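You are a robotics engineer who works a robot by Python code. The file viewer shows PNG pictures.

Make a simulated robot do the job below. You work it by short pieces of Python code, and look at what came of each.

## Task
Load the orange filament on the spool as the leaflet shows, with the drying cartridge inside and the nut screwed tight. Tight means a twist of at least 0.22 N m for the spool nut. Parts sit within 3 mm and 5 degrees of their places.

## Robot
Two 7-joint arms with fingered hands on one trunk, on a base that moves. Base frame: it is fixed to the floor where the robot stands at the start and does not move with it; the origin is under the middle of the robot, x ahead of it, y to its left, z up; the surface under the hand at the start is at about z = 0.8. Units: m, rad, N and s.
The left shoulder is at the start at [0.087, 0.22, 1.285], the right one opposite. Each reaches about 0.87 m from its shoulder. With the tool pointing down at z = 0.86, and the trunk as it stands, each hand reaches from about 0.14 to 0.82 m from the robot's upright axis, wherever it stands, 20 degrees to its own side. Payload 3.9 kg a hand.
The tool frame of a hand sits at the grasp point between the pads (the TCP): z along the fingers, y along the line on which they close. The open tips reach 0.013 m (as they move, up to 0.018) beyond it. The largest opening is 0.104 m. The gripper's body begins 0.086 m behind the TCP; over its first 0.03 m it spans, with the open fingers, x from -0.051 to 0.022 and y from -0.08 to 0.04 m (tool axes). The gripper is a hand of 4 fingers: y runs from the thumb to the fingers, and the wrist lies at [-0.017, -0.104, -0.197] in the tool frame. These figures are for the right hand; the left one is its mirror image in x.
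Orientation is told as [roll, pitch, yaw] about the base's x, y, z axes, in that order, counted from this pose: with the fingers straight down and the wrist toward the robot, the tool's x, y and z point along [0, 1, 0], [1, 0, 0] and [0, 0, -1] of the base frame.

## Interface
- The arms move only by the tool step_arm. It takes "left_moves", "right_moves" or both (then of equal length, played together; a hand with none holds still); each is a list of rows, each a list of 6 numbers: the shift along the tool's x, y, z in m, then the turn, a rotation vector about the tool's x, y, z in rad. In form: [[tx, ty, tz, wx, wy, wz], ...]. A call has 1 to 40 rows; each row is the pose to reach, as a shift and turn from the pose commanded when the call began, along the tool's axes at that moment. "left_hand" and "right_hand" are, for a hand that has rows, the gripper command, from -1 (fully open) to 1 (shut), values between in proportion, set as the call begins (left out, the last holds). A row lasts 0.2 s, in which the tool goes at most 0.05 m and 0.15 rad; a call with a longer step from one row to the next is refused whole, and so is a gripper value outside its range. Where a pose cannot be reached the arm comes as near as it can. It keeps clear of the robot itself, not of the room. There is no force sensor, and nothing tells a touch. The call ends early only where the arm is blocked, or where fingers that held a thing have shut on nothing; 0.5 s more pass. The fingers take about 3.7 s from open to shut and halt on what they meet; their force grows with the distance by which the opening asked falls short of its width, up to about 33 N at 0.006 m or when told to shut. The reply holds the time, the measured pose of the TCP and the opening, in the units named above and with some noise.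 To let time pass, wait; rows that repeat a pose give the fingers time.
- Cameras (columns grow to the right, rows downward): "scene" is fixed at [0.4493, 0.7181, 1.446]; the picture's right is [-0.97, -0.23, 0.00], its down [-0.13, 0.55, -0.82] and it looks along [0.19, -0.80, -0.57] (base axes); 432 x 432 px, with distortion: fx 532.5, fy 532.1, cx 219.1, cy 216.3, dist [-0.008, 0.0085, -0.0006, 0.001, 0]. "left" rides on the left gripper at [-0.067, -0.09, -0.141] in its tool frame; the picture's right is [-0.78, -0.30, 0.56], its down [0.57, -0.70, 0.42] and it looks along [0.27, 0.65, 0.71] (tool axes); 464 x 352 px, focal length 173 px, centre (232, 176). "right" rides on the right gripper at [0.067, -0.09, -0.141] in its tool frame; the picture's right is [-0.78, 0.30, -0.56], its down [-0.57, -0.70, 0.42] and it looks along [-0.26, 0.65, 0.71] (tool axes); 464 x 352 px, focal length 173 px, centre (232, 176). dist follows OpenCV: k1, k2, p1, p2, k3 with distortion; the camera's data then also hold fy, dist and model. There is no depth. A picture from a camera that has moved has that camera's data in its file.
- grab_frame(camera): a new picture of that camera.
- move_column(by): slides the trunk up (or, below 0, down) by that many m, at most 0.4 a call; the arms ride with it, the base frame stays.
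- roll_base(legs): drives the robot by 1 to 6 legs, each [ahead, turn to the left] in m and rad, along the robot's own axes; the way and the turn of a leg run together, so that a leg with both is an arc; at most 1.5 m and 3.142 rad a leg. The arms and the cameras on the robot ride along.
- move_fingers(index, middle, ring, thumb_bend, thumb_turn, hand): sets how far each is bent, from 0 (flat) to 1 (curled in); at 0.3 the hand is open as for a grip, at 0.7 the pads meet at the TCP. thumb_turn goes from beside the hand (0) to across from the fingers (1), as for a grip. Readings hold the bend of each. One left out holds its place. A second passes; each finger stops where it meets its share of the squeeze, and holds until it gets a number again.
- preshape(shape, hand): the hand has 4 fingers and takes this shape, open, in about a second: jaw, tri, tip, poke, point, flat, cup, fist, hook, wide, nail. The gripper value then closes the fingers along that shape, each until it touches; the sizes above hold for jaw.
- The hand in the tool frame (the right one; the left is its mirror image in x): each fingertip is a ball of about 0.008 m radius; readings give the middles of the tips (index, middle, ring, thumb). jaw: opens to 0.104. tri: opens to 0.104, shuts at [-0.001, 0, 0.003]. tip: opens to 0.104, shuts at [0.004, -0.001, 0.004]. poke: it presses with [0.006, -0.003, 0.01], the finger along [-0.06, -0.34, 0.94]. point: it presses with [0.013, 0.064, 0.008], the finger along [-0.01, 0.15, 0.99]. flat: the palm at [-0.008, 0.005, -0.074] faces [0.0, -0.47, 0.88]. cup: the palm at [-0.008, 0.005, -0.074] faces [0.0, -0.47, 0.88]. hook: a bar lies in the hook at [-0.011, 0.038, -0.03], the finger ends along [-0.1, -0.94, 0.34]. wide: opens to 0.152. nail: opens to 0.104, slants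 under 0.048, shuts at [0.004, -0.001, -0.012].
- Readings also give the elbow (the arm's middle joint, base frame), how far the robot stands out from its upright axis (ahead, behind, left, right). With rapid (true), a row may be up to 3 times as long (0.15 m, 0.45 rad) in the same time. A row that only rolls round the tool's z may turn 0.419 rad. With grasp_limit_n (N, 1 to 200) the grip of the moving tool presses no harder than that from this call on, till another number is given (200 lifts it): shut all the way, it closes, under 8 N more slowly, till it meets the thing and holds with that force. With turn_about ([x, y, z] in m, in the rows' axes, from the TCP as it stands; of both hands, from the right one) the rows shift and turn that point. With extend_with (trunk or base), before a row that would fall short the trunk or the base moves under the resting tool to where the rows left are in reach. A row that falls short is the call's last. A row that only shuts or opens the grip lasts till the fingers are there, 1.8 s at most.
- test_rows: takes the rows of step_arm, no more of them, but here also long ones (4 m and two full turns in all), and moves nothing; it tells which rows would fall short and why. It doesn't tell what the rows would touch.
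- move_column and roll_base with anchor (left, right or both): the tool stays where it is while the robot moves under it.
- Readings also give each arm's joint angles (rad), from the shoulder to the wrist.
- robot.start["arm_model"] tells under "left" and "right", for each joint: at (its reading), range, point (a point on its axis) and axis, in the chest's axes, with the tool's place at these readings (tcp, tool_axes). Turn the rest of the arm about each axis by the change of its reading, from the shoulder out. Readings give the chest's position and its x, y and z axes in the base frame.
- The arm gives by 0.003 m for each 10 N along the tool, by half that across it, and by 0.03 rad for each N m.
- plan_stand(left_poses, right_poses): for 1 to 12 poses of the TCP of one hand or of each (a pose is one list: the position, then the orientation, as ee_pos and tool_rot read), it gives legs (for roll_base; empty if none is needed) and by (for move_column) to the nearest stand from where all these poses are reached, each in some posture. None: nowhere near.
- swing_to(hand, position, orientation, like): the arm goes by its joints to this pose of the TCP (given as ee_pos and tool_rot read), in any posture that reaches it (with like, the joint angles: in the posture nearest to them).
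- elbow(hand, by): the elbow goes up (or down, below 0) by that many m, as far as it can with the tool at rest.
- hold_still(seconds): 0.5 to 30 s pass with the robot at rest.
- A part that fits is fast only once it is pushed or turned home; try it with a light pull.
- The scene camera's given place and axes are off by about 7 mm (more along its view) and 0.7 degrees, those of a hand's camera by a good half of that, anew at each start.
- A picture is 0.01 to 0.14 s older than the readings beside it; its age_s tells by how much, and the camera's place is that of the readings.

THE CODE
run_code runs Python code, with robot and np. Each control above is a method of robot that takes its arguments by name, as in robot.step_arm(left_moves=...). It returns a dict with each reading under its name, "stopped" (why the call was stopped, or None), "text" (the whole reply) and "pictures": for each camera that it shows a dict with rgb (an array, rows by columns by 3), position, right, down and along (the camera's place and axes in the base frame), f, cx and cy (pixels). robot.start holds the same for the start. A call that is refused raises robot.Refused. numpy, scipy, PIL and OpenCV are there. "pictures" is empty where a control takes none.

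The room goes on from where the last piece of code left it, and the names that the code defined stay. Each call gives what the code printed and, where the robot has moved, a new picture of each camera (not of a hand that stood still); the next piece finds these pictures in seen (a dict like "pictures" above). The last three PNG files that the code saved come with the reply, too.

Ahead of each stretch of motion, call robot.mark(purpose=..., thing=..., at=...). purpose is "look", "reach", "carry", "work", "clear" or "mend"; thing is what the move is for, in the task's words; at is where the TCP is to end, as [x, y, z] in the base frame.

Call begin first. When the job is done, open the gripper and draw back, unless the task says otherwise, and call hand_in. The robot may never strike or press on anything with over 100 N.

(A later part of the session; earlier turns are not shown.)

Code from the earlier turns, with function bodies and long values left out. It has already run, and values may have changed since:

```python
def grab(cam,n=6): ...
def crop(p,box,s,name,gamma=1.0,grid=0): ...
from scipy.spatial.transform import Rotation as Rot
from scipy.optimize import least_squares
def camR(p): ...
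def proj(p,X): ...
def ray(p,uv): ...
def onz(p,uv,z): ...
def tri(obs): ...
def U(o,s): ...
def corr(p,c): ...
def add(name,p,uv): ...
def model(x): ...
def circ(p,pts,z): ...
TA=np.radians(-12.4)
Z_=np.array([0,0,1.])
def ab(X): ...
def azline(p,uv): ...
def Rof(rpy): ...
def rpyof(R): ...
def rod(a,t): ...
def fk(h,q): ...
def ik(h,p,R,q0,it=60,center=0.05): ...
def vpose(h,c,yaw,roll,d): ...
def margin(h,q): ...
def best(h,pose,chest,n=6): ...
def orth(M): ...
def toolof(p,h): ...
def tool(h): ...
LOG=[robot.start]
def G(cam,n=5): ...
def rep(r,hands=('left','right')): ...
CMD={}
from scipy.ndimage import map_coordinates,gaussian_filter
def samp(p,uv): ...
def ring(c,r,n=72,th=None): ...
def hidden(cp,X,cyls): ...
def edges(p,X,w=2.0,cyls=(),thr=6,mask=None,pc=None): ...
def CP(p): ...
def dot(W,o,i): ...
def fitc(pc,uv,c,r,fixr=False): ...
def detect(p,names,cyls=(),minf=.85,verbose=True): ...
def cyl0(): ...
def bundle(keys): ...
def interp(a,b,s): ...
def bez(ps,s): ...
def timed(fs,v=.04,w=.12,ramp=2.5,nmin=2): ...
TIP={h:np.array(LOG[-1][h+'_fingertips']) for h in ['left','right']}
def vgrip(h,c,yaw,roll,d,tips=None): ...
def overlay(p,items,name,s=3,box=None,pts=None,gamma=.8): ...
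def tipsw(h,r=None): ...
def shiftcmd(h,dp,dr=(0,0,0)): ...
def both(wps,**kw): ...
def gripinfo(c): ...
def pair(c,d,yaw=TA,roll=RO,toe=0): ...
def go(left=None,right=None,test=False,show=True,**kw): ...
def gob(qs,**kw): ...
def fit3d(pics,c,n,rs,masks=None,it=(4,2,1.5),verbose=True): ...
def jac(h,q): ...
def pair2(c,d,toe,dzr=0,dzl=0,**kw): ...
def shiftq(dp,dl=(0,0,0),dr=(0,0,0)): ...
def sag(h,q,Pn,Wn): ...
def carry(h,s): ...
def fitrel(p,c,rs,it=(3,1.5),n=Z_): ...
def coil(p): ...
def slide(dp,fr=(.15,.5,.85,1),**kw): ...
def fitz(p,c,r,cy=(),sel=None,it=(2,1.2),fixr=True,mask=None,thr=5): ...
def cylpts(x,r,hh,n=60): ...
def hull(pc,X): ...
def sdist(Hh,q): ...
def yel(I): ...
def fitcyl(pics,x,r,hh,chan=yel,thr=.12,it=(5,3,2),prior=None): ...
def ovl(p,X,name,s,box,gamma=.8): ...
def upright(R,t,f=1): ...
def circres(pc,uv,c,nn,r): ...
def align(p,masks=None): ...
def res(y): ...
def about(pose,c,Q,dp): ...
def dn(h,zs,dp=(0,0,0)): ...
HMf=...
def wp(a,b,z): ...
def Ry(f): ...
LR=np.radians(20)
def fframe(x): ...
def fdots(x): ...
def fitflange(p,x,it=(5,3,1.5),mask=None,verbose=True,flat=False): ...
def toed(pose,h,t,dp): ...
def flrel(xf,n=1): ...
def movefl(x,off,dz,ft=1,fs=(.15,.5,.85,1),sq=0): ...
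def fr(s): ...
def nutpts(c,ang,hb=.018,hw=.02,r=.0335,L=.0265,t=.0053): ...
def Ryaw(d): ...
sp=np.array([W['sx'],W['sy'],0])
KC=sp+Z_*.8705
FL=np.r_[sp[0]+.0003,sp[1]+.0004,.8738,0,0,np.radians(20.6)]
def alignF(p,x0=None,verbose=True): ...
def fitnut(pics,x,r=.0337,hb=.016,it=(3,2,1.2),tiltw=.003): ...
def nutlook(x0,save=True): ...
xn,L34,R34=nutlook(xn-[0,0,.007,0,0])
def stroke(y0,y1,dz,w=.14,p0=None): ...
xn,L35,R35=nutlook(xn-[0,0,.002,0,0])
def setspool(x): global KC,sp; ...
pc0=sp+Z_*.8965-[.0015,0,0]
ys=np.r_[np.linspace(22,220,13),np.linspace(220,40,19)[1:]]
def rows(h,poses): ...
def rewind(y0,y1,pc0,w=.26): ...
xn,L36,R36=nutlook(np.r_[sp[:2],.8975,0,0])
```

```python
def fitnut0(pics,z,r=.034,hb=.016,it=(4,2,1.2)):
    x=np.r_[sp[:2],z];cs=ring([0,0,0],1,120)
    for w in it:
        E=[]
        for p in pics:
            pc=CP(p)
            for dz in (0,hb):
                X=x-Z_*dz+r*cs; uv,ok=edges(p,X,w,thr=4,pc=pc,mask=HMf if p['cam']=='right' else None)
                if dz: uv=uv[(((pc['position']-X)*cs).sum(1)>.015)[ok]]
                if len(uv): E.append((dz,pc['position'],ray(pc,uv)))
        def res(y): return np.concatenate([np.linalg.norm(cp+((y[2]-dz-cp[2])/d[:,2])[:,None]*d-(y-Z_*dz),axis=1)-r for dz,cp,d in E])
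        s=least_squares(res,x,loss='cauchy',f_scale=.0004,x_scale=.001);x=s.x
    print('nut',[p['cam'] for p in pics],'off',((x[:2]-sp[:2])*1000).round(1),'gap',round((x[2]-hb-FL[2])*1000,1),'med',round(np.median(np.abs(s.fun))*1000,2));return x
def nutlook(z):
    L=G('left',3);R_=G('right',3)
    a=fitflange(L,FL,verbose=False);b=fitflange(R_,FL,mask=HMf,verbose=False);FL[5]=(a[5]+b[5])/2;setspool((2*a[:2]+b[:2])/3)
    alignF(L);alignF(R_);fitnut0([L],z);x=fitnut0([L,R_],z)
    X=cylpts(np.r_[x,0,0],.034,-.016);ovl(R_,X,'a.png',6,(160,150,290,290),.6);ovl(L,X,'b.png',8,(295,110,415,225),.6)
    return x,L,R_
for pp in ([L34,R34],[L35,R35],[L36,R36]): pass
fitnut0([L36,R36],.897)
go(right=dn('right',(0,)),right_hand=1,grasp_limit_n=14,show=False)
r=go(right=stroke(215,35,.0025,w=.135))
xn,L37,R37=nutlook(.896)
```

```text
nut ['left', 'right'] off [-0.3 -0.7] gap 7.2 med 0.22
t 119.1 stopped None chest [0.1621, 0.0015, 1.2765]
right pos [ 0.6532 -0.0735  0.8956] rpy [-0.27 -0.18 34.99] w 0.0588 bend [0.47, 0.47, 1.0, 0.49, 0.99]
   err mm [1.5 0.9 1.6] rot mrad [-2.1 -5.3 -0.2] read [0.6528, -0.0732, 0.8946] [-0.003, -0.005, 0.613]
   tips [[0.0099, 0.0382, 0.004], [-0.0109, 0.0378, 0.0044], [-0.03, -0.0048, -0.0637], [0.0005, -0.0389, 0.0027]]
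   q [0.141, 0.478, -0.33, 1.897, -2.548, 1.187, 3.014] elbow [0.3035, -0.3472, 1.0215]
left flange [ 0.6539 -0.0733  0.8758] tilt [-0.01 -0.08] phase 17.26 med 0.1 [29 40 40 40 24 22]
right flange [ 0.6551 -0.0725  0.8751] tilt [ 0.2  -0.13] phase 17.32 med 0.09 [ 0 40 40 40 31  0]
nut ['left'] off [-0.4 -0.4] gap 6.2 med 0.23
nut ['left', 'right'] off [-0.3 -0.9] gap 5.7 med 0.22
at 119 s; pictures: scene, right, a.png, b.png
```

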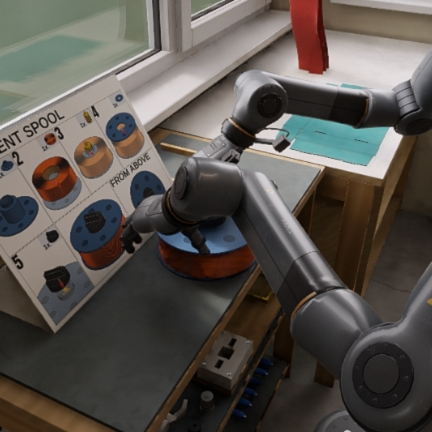

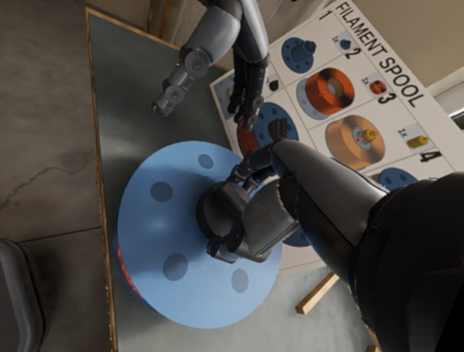

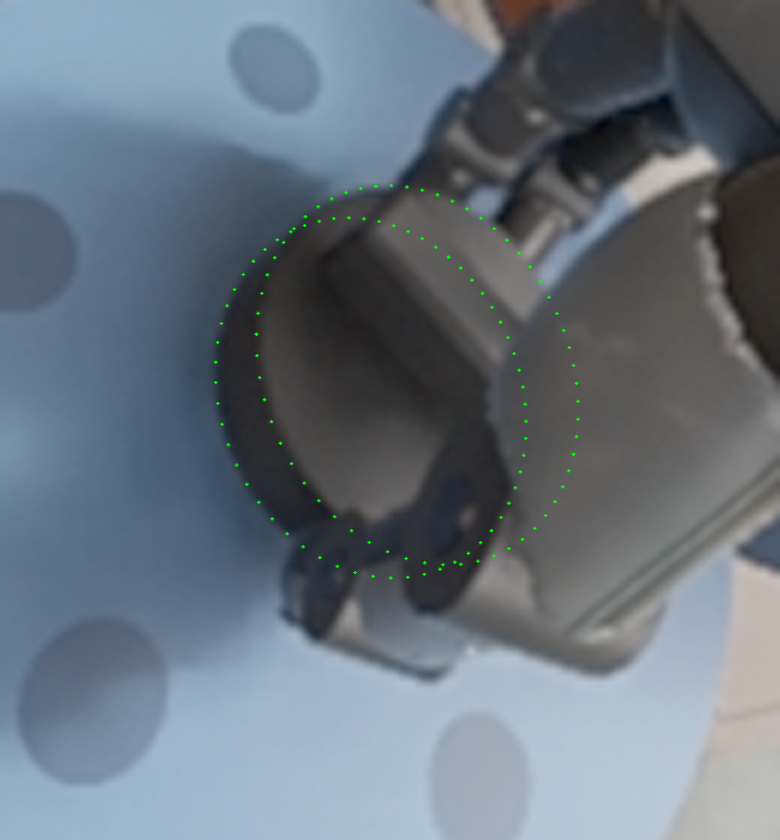

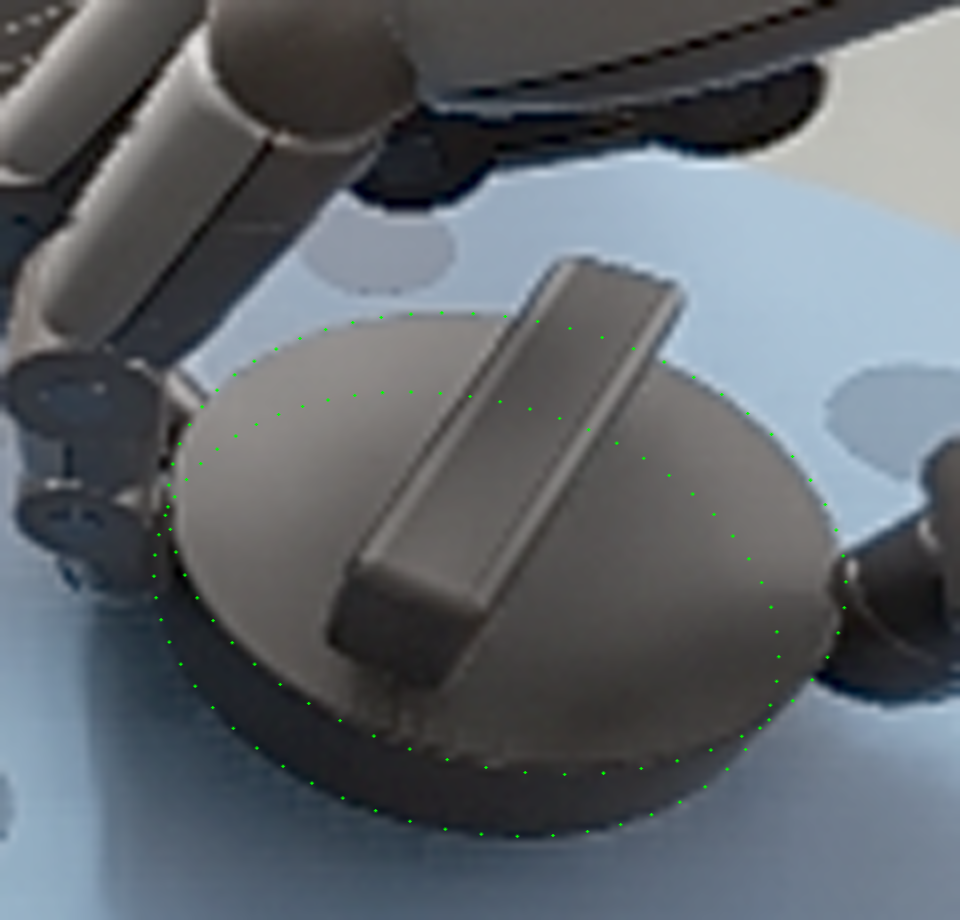

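```python
def cycle(zn,y1=35,dz=.002,lim=14):
    pc0=sp+Z_*(zn-.0005)-[.0015,.0007,0]
    go(right=dn('right',(0,)),right_hand=-.6,show=False)
    y0=np.degrees(rpyof(CMD['right'][1])[2])%360
    pr,=timed([lambda s:(pc0,Ryaw(y0+(215-y0)*s))],w=.26,ramp=2.2)
    r=go(right=pr,show=False); assert not r['stopped']
    go(right=dn('right',(0,)),right_hand=1,grasp_limit_n=lim,show=False)
    r=go(right=stroke(215,y1,dz,w=.135)); assert not r['stopped']
    return nutlook(zn-.003*(215-y1)/360)
for k in range(2):
    ph=FL[5];z0=xn[2]
    xn,L38,R38=cycle(xn[2])
    if abs(FL[5]-ph)>.1 or xn[2]>z0-.0007: print('check');break
```

```text
t 131.2 stopped None chest [0.1615, -0.0, 1.2776]
right pos [ 0.653  -0.0719  0.8932] rpy [ 0.3  -0.34 35.06] w 0.0598 bend [0.46, 0.46, 1.0, 0.49, 1.0]
   err mm [0.2 1.9 0.2] rot mrad [ 7.7 -1.8  1. ] read [0.6539, -0.0724, 0.8929] [0.005, -0.005, 0.614]
   tips [[0.0097, 0.0378, 0.0037], [-0.0105, 0.0393, 0.0047], [-0.0299, -0.0042, -0.0656], [0.0001, -0.0381, 0.0025]]
   q [0.145, 0.48, -0.332, 1.885, -2.538, 1.178, 3.014] elbow [0.3005, -0.3465, 1.0236]
left flange [ 0.6558 -0.0722  0.8758] tilt [ 0.08 -0.11] phase 16.5 med 0.11 [28 40 40 40 23 22]
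right flange [ 0.6558 -0.0713  0.8743] tilt [ 0.23 -0.14] phase 16.59 med 0.1 [ 0 40 40 40 32  0]
nut ['left'] off [-0.2 -0.3] gap 4.8 med 0.25
nut ['left', 'right'] off [-0.1 -0.7] gap 4.3 med 0.27
t 143.0 stopped None chest [0.163, 0.0003, 1.2764]
right pos [ 0.6564 -0.0719  0.8916] rpy [-0.02 -0.13 35.01] w 0.0586 bend [0.48, 0.47, 1.0, 0.48, 1.0]
   err mm [2.1 0.7 0. ] rot mrad [ 1.  -2.2  0.1] read [0.6567, -0.0716, 0.8928] [0.002, -0.003, 0.609]
   tips [[0.0102, 0.0376, 0.0045], [-0.0118, 0.038, 0.0037], [-0.0297, -0.0049, -0.0626], [0.0, -0.039, 0.0034]]
   q [0.148, 0.473, -0.332, 1.88, -2.545, 1.183, 3.011] elbow [0.3061, -0.3435, 1.0243]
left flange [ 0.657  -0.0734  0.8756] tilt [ 0.03 -0.08] phase 15.76 med 0.12 [28 40 40 40 20 29]
right flange [ 0.6585 -0.0722  0.8737] tilt [ 0.11 -0.05] phase 15.79 med 0.1 [ 0 40 40 40 34  0]
nut ['left'] off [-0.1 -0.6] gap 3.2 med 0.29
nut ['left', 'right'] off [-0.  -0.8] gap 3.0 med 0.29
at 143 s; pictures: scene, right, a.png, b.png
```

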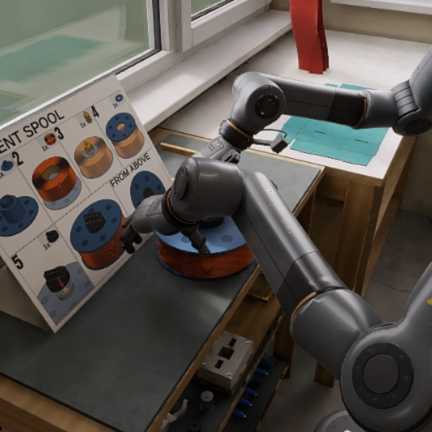

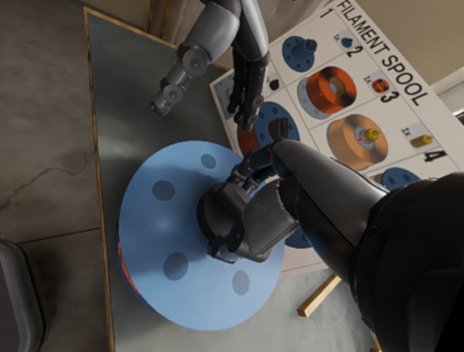

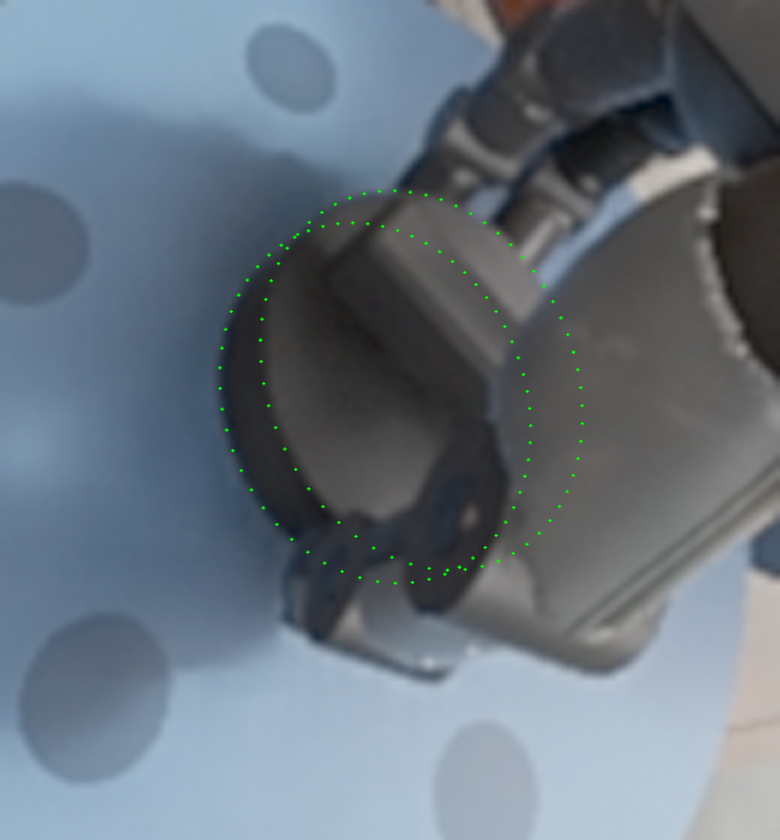

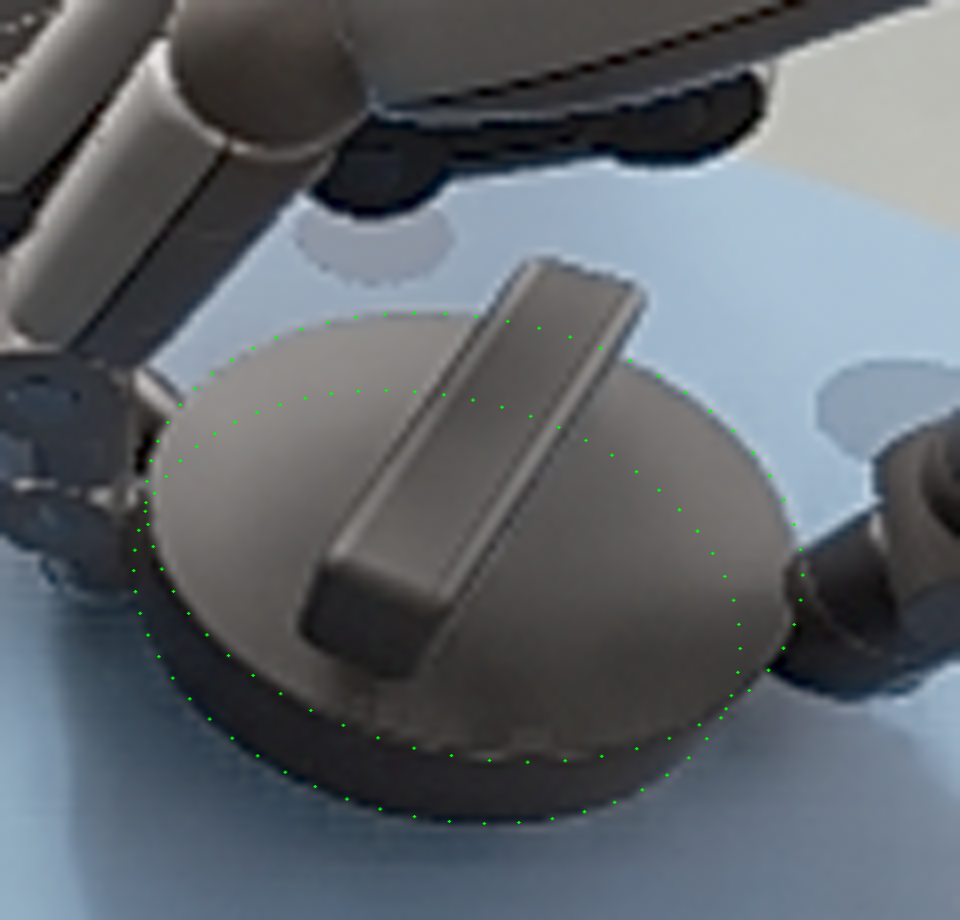

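```python
def regrip(zn,lim=14,y1=215,left=None):
    pc0=sp+Z_*(zn-.0005)-[.0026,.0005,0]
    go(right=dn('right',(0,)),right_hand=-.6,show=False)
    y0=np.degrees(rpyof(CMD['right'][1])[2])%360
    pr,=timed([lambda s:(pc0,Ryaw(y0+(y1-y0)*s))],w=.26,ramp=2.2)
    pl=[left(s) for s in (1-np.cos(np.linspace(0,np.pi,len(pr)+1)[1:]))/2] if left else None
    r=go(pl,pr,show=bool(left)); assert not r['stopped']
    return go(right=dn('right',(0,)),right_hand=1,grasp_limit_n=lim,show=False)
regrip(xn[2])
r=go(right=stroke(215,35,.0017,w=.135))
xn,L39,R39=nutlook(xn[2]-.0015)
```

```text
t 154.7 stopped None chest [0.1626, 0.0015, 1.2757]
right pos [ 0.6556 -0.0729  0.8896] rpy [-0.06  0.16 34.85] w 0.0599 bend [0.48, 0.47, 1.0, 0.46, 0.99]
   err mm [ 0.7  0.6 -1. ] rot mrad [-2.6  1.7 -2.6] read [0.6564, -0.0722, 0.8893] [-0.004, 0.0, 0.61]
   tips [[0.0102, 0.0362, 0.0035], [-0.0109, 0.0363, 0.0041], [-0.0303, -0.0038, -0.0641], [0.0001, -0.0401, 0.003]]
   q [0.15, 0.478, -0.335, 1.876, -2.548, 1.18, 3.014] elbow [0.3053, -0.3455, 1.0193]
left flange [ 0.6566 -0.0736  0.8758] tilt [ 0.07 -0.08] phase 14.84 med 0.1 [26 40 40 40 18 30]
right flange [ 0.6566 -0.0723  0.8733] tilt [ 0.36 -0.12] phase 14.9 med 0.1 [ 0 40 40 40 34  0]
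nut ['left'] off [-0.2 -0.7] gap 1.6 med 0.26
nut ['left', 'right'] off [-0.1 -0.9] gap 1.4 med 0.22
at 155 s; pictures: scene, a.png, b.png
```

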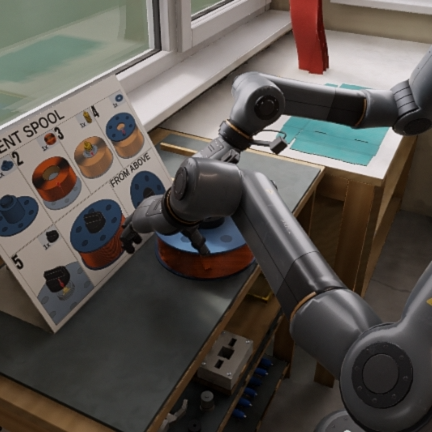

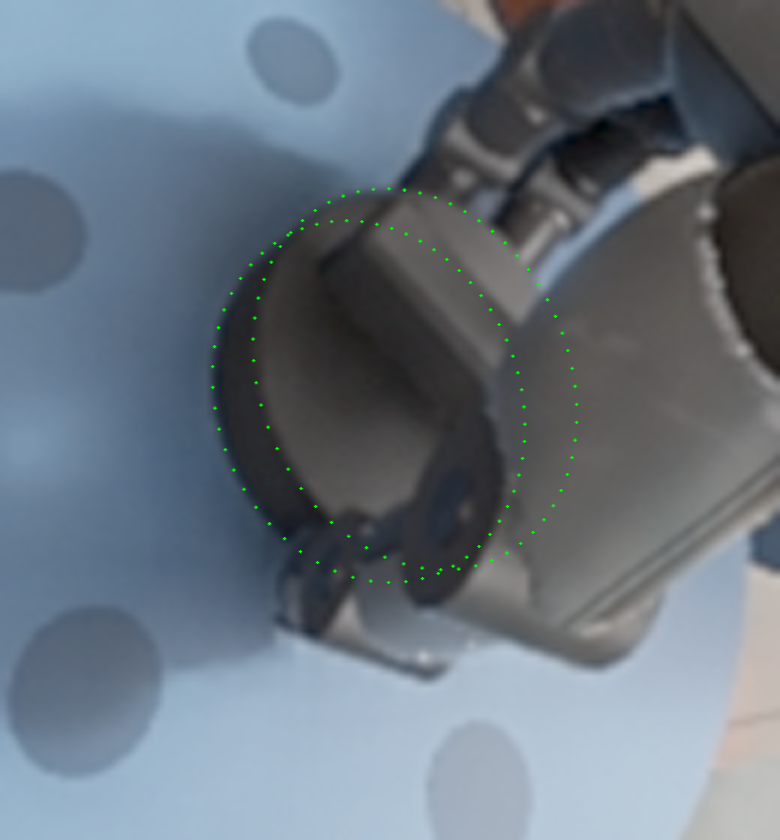

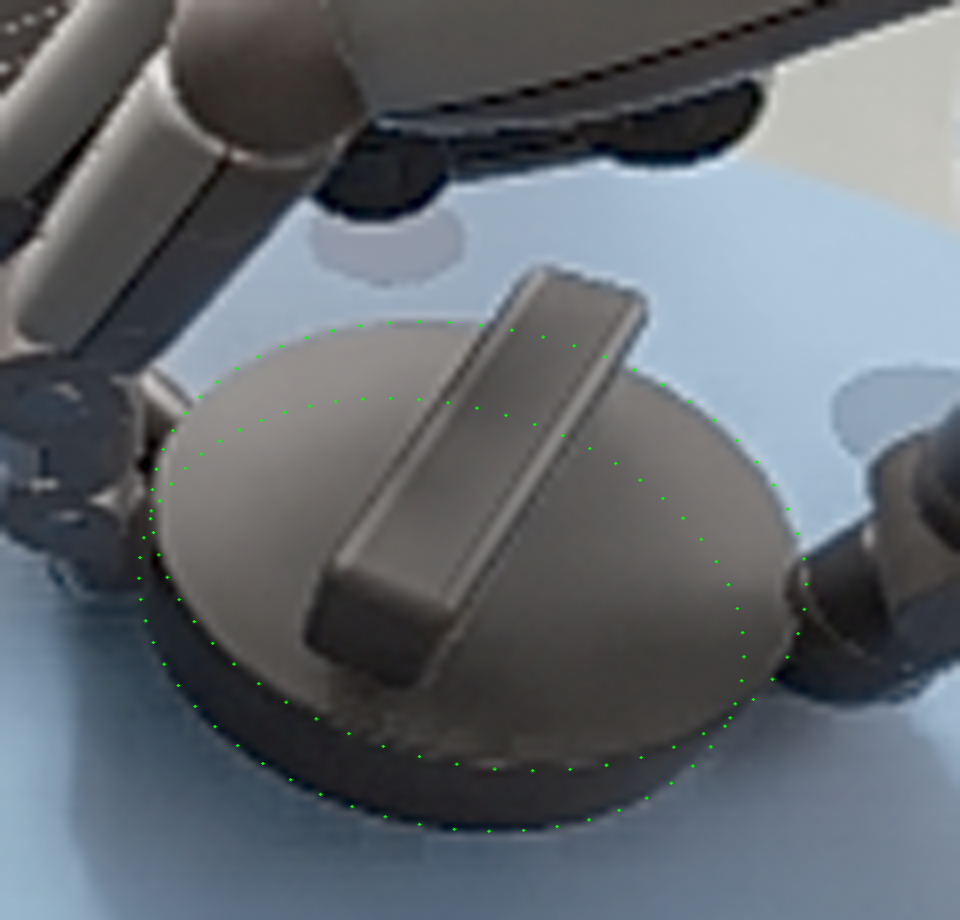

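```python
regrip(xn[2])
r=go(right=stroke(215,75,.0012,w=.135))
xn,L40,R40=nutlook(xn[2]-.0011)
```

```text
t 166.7 stopped None chest [0.163, -0.0004, 1.2772]
right pos [ 0.6555 -0.0738  0.8912] rpy [-0.15  0.06 75.63] w 0.06 bend [0.48, 0.48, 1.0, 0.46, 0.99]
   err mm [ 1.5 -0.2  1.7] rot mrad [-1.7 -2.3 10.9] read [0.6562, -0.0724, 0.8896] [-0.002, -0.001, 1.319]
   tips [[0.0099, 0.0365, 0.0037], [-0.0108, 0.0359, 0.0046], [-0.0303, -0.004, -0.0654], [0.0001, -0.0413, 0.0034]]
   q [0.726, 0.958, -1.063, 1.588, -1.508, 0.792, 2.309] elbow [0.4166, -0.4202, 1.1638]
left flange [ 0.6485 -0.0674  0.8757] tilt [0.07 0.12] phase -4.49 med 0.06 [ 0  0  0  0 40  0]
right flange [ 0.65   -0.0681  0.8751] tilt [ 0.53 -0.57] phase -4.43 med 0.02 [ 0  0  0  0 40  0]
nut ['left'] off [3.  3.4] gap 4.3 med 0.32
nut ['left', 'right'] off [ 3.1 -1.1] gap -2.4 med 0.56
at 167 s; pictures: scene, right, a.png, b.png
```

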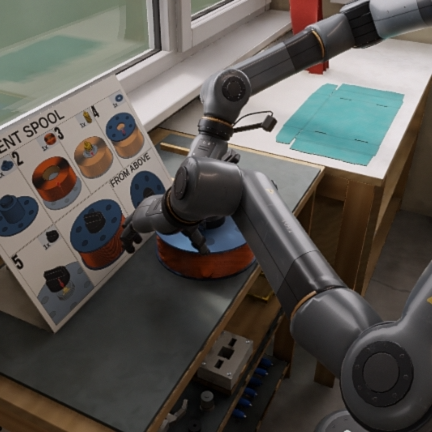

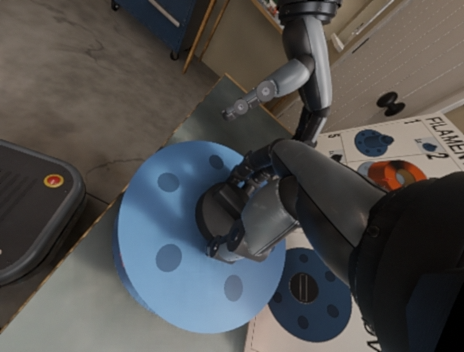

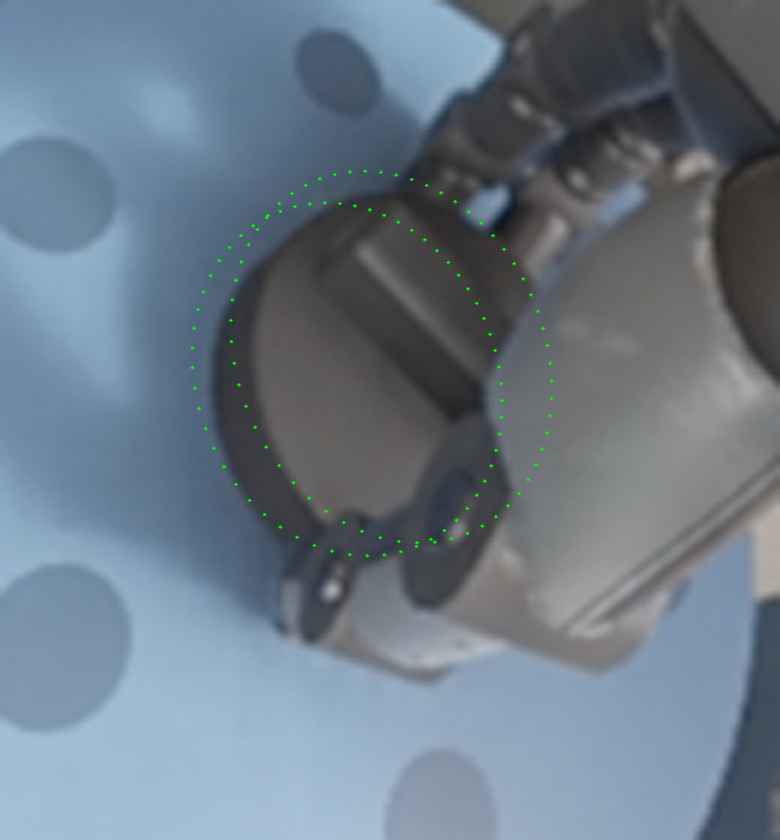

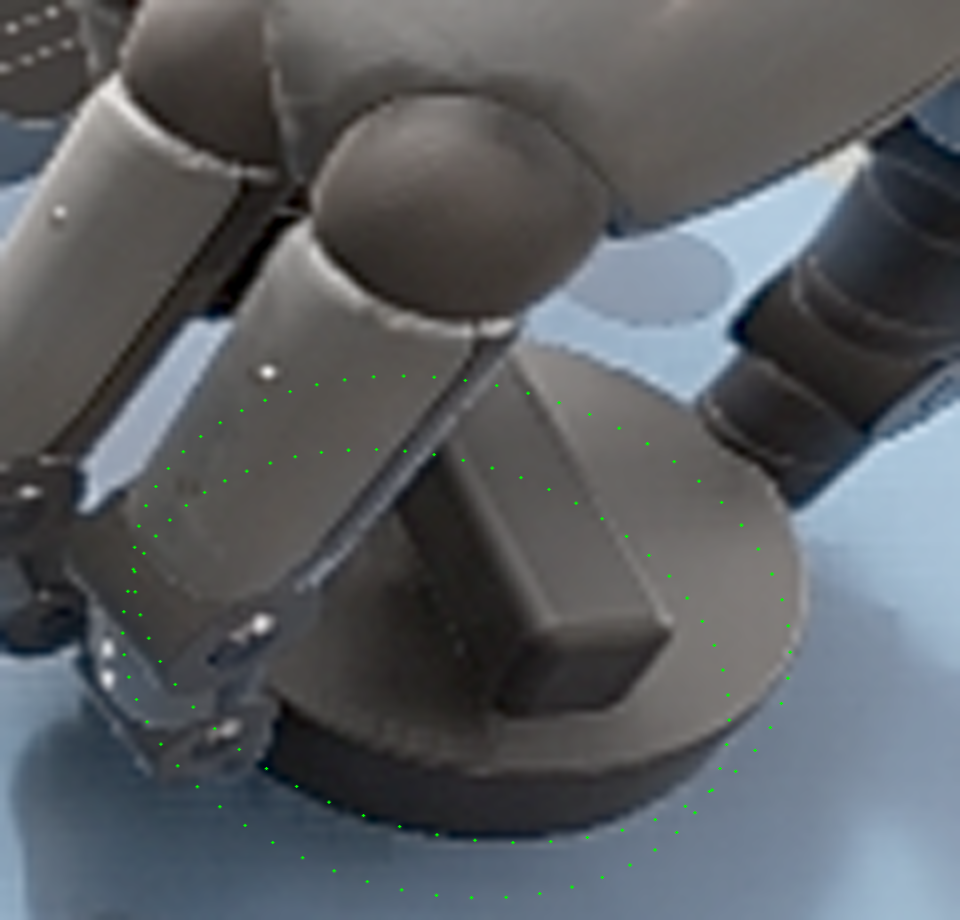

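```python
def phase(p,c):
    pc=CP(p);a=np.radians(np.arange(0,360,1.));I=[samp(p,proj(pc,ring(np.r_[c[:2],.8742],r_,th=a))) for r_ in (.070,.086,.054)]
    blue=lambda J:(J[:,2]>J[:,0]*1.05)&(J[:,2]>60)
    d=np.clip(1-I[0][:,2]/(.5*(I[1][:,2]+I[2][:,2])),-.15,.15)*(blue(I[0])&blue(I[1])&blue(I[2]))
    return np.radians(gaussian_filter(d.reshape(6,60).sum(0),4,mode='wrap').argmax())
def wing(p,c,a0):
    pc=CP(p);best=[]
    for a in a0+np.radians(np.arange(-15,15,.2)):
        e=np.array([np.cos(a),np.sin(a),0]);n=np.cross(Z_,e);s=np.linspace(-.019,.019,25);t=np.linspace(-.0075,.0075,40)
        X=c+Z_*.018+s[:,None,None]*e+t[None,:,None]*n;I=samp(p,proj(pc,X.reshape(-1,3))).mean(1).reshape(25,40)
        best.append((np.sum(np.clip(np.diff(I,axis=1),-4,4).mean(0)**2),a))
    return max(best)[1]
def nutfit(L,R_,z):
    for p in (L,R_): p.pop('d',None)
    FL[5]=phase(R_,sp)
    a=fitflange(L,FL,verbose=False);b=fitflange(R_,FL,mask=HMf,verbose=False);FL[5]=(a[5]+b[5])/2;setspool((2*a[:2]+b[:2])/3)
    alignF(L);alignF(R_);x=fitnut0([L,R_],z)
    ya=rpyof(toolof(R_,'right')[1])[2]; wl,wr=[wing(p,x,ya+np.radians(78)) for p in (L,R_)]
    print('hand yaw',np.degrees(ya).round(2),'wing',np.degrees([wl,wr]).round(1),'flange',np.degrees(FL[5]).round(2),'wing-flange',np.degrees([wl-FL[5],wr-FL[5]]).round(1))
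    X=nutpts(x,wl,.016,.018,.034);ovl(R_,X,'a.png',6,(160,150,290,290),.6);ovl(L,X,'b.png',8,(295,110,415,225),.6)
    return x
setspool([.6566,-.0732]); nutfit(L39,R39,.8912); xn=nutfit(L40,R40,.8902)
for r in LOG[-40:]:
    if 'right_tool_rot' in r and r['t']>100: print(r['t'],np.degrees(r['right_tool_rot'][2]).round(2),r['right_fingertips'][3],r['right_gripper_width'])
```

```text
left flange [ 0.6566 -0.0736  0.8758] tilt [ 0.07 -0.08] phase 14.85 med 0.1 [26 40 40 40 18 30]
right flange [ 0.6566 -0.0723  0.8733] tilt [ 0.34 -0.12] phase 14.89 med 0.09 [ 0 40 40 40 34  0]
nut ['left', 'right'] off [-0.1 -0.9] gap 1.4 med 0.22
hand yaw 34.85 wing [108.9 109.7] flange 14.87 wing-flange [94.  94.8]
left flange [ 0.656  -0.0745  0.8747] tilt [ 0.11 -0.1 ] phase 47.65 med 0.1 [31 25 40 40 20  0]
right flange [ 0.6572 -0.0742  0.8757] tilt [ 0.06 -0.1 ] phase 47.75 med 0.1 [ 0 23 40 40 40  0]
nut ['left', 'right'] off [-0.8 -0.1] gap 0.9 med 0.37
hand yaw 75.63 wing [149.8 156.2] flange 47.7 wing-flange [102.1 108.5]
100.5 172.06 [-0.0009, -0.0388, 0.0025] 0.0576
105.5 22.57 [-0.0002, -0.0403, 0.0024] 0.0581
107.6 22.4 [0.0009, -0.0501, 0.0029] 0.0826
111.7 -145.13 [0.0009, -0.0501, 0.0029] 0.0826
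113.5 -145.13 [0.0004, -0.038, 0.003] 0.06
119.1 35.12 [0.0005, -0.0389, 0.0027] 0.0588
120.6 35.24 [-0.0002, -0.0509, 0.0033] 0.0829
123.9 -144.5 [0.0, -0.0501, 0.0023] 0.0826
125.8 -144.73 [0.0002, -0.0392, 0.0038] 0.0605
131.2 35.18 [0.0001, -0.0381, 0.0025] 0.0598
132.6 35.29 [0.0002, -0.0511, 0.0021] 0.0829
135.9 -144.84 [0.0002, -0.0511, 0.0021] 0.0828
137.6 -145.02 [0.0005, -0.0402, 0.0034] 0.0598
143.0 34.89 [0.0, -0.039, 0.0034] 0.0586
144.3 35.07 [0.0001, -0.0506, 0.0035] 0.0827
147.5 -144.96 [0.0001, -0.0506, 0.0035] 0.0828
149.2 -145.07 [0.0001, -0.0401, 0.003] 0.0604
154.7 34.95 [0.0001, -0.0401, 0.003] 0.0599
156.1 35.01 [-0.0002, -0.0504, 0.0033] 0.0844
159.3 -144.79 [-0.0002, -0.0504, 0.0033] 0.0845
161.9 -144.96 [-0.0006, -0.0404, 0.0031] 0.0598
166.7 75.57 [0.0001, -0.0413, 0.0034] 0.06
at 167 s; pictures: a.png, b.png
```

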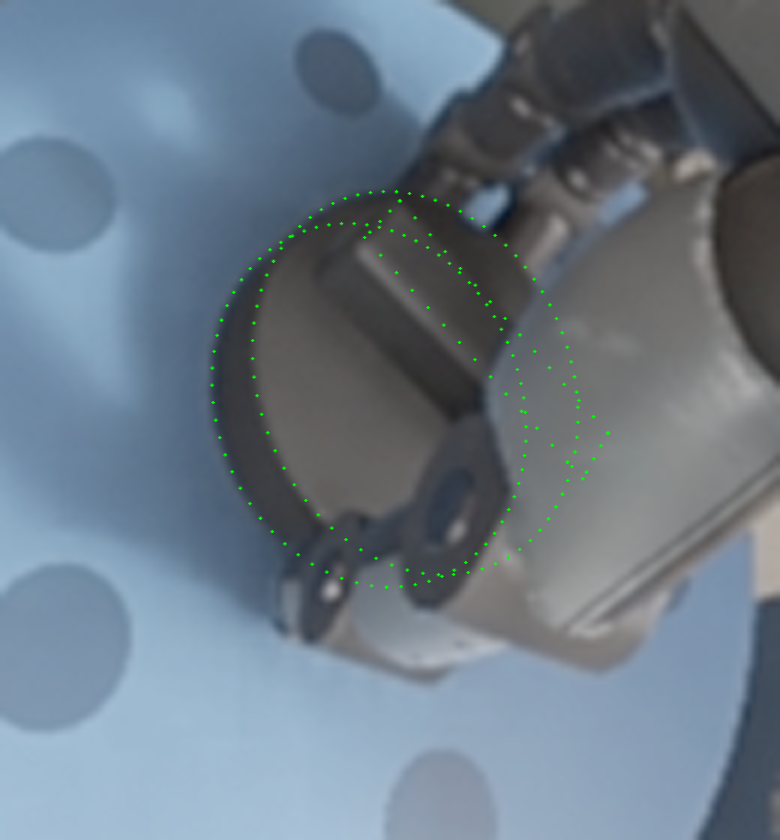

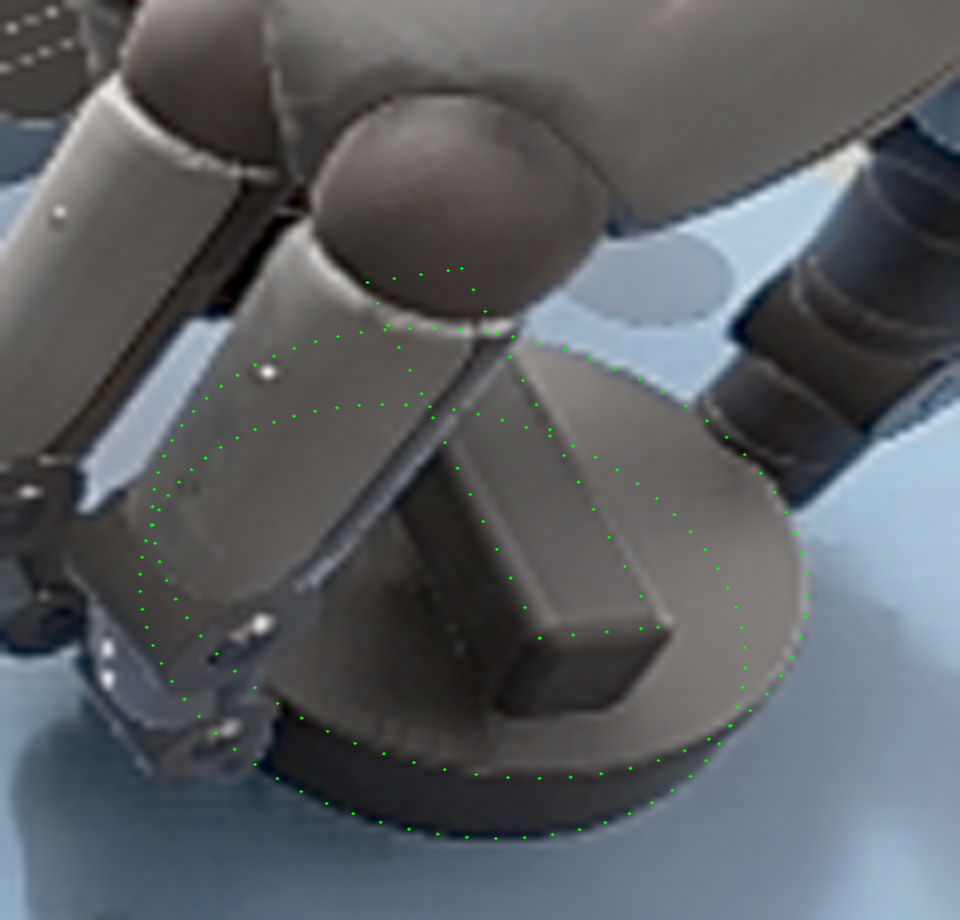

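```python
TIP['left']=np.array(LOG[-1]['left_fingertips'])
lt=vgrip('left',sp+Z_*.8755-[.001,0,0],TA,LR,.070)
robot.mark(purpose='reach',thing='spool, to hold it still',at=list(map(float,lt[0])))
pl,=timed([lambda s:bez([CMD['left'],(lt[0]+Z_*.03,lt[1]),(lt[0]+Z_*.018,lt[1]),lt],s)],v=.014,ramp=2.5)
go(left=pl,test=True)
r=go(left=pl); rep(r,['right'])
L41=G('left',3);R41=G('right',3);xn=nutfit(L41,R41,.8902)
print(ab(tipsw('left')-sp))
```

```text
7 every row is in reach
left fingertips at the last pose, as now bent (base frame): [[0.73, -0.018, 0.877], [0.733, 0.002, 0.867], [0.736, 0.026, 0.863], [0.613, 0.007, 0.877]]
t 168.5 stopped None chest [0.1611, 0.0007, 1.2775]
left pos [0.6728 0.0002 0.8811] rpy [-20.03   1.49  -6.78] w 0.1014 bend [0.31, 0.3, 0.3, 0.29, 0.97]
   err mm [1.4 0.1 5.4] rot mrad [-1.4  0.2 -0.5] read [0.6736, 0.001, 0.8812] [-0.349, 0.024, -0.119]
   tips [[-0.0121, 0.0579, 0.0025], [0.0105, 0.06, 0.0035], [0.0346, 0.0606, -0.0003], [-0.0013, -0.0612, 0.0006]]
   q [0.354, 0.592, -0.934, 1.925, 0.251, -1.016, 1.171] elbow [0.355, 0.357, 1.0487]
t 168.5 stopped None chest [0.1611, 0.0007, 1.2775]
right pos [ 0.6557 -0.0738  0.8886] rpy [-0.2   0.01 75.55] w 0.06 bend [0.48, 0.48, 1.0, 0.46, 0.99]
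   err mm [ 1.7 -0.2 -0.9] rot mrad [-1.1 -3.3  9.6] read [0.6562, -0.0726, 0.8896] [-0.004, -0.001, 1.318]
   tips [[0.0099, 0.0365, 0.0037], [-0.0114, 0.0372, 0.0042], [-0.0303, -0.004, -0.0654], [0.0011, -0.0397, 0.0024]]
   q [0.726, 0.958, -1.063, 1.587, -1.508, 0.791, 2.309] elbow [0.4166, -0.4202, 1.1638]
left flange [ 0.6557 -0.0748  0.8739] tilt [ 0.03 -0.08] phase 47.58 med 0.09 [11 22 40 40 26  0]
right flange [ 0.6573 -0.074   0.8731] tilt [ 0.2  -0.15] phase 47.66 med 0.09 [ 0 27 40 40 40  0]
nut ['left', 'right'] off [-0.9 -0.1] gap 0.9 med 0.29
hand yaw 75.55 wing [151.2 156. ] flange 47.62 wing-flange [103.5 108.3]
[[ 0.059   0.07    0.8814]
 [ 0.0588  0.091   0.8726]
 [ 0.057   0.1149  0.8679]
 [-0.0606  0.0691  0.8826]]
at 169 s; pictures: scene, left, a.png, b.png
```

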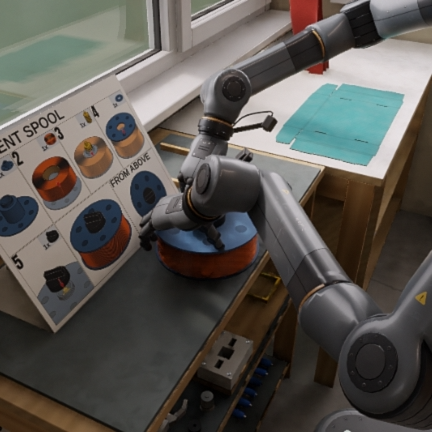

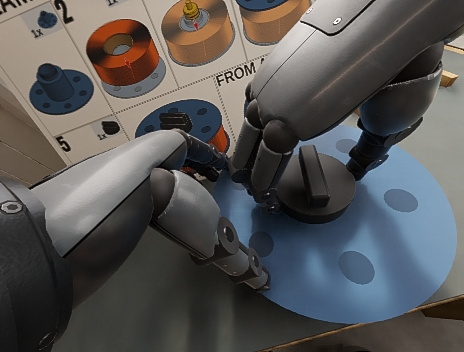

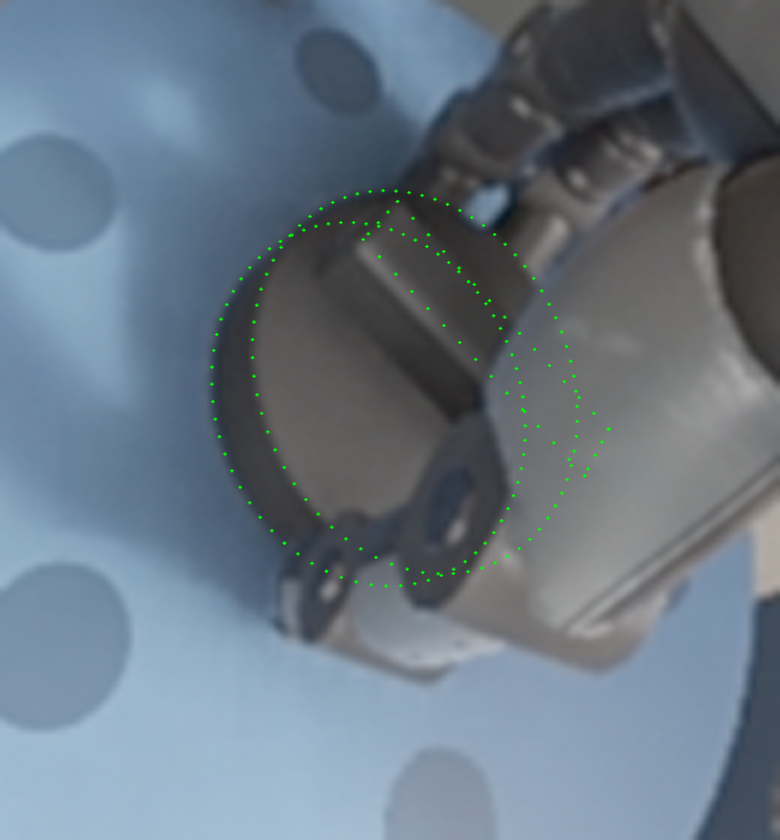

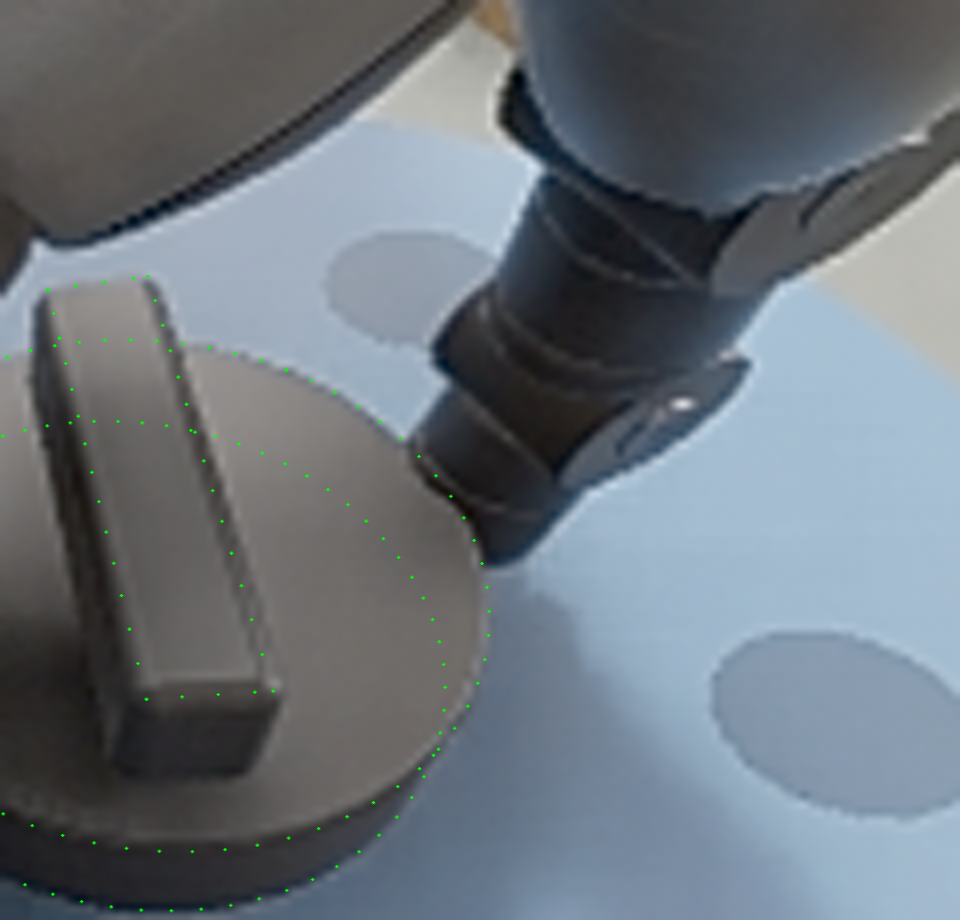

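```python
robot.mark(purpose='work',thing='spool nut',at=[.656,-.074,.889])
p0=CMD['right'][0]
r=go(right=[(p0,Ryaw(y_)) for y_ in (73.5,71,68,65,63)]); rep(r,['left'])
L42=G('left',3);R42=G('right',3);xn=nutfit(L42,R42,.8902)
crop(L42,(200,110,464,330),4,'b.png',.6);
```

```text
t 170.0 stopped None chest [0.1614, 0.0005, 1.2774]
right pos [ 0.6548 -0.0742  0.8892] rpy [-0.22 -0.1  63.91] w 0.0598 bend [0.48, 0.48, 1.0, 0.46, 1.0]
   err mm [ 0.9 -0.6 -0.3] rot mrad [-0.2 -4.2 15.9] read [0.6552, -0.0732, 0.8892] [-0.002, -0.004, 1.118]
   tips [[0.0099, 0.0365, 0.0037], [-0.0102, 0.0358, 0.0041], [-0.0303, -0.004, -0.0654], [-0.0028, -0.0398, 0.003]]
   q [0.728, 1.004, -1.082, 1.669, -1.672, 0.696, 2.637] elbow [0.4119, -0.4298, 1.1749]
t 170.0 stopped None chest [0.1614, 0.0005, 1.2774]
left pos [ 0.6753 -0.0006  0.8815] rpy [-20.11   1.3   -6.88] w 0.0999 bend [0.32, 0.3, 0.3, 0.31, 0.98]
   err mm [ 3.8 -0.7  5.8] rot mrad [-3.1 -3.1 -2.2] read [0.6744, 0.0004, 0.8803] [-0.349, 0.023, -0.12]
   tips [[-0.012, 0.0584, 0.0018], [0.0105, 0.06, 0.0035], [0.0346, 0.0606, -0.0003], [-0.0005, -0.0604, 0.0011]]
   q [0.354, 0.592, -0.934, 1.925, 0.251, -1.014, 1.169] elbow [0.355, 0.357, 1.0487]
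left flange [ 0.6569 -0.0756  0.874 ] tilt [-0.04 -0.03] phase 46.87 med 0.09 [14 20 40 40 35  0]
right flange [ 0.6564 -0.0744  0.8737] tilt [0.23 0.04] phase 46.86 med 0.1 [ 0 20 40 40 37  0]
nut ['left', 'right'] off [-0.9 -0.1] gap 1.0 med 0.27
hand yaw 63.91 wing [150.3 154.7] flange 46.86 wing-flange [103.5 107.9]
at 170 s; pictures: scene, right, a.png, b.png
```

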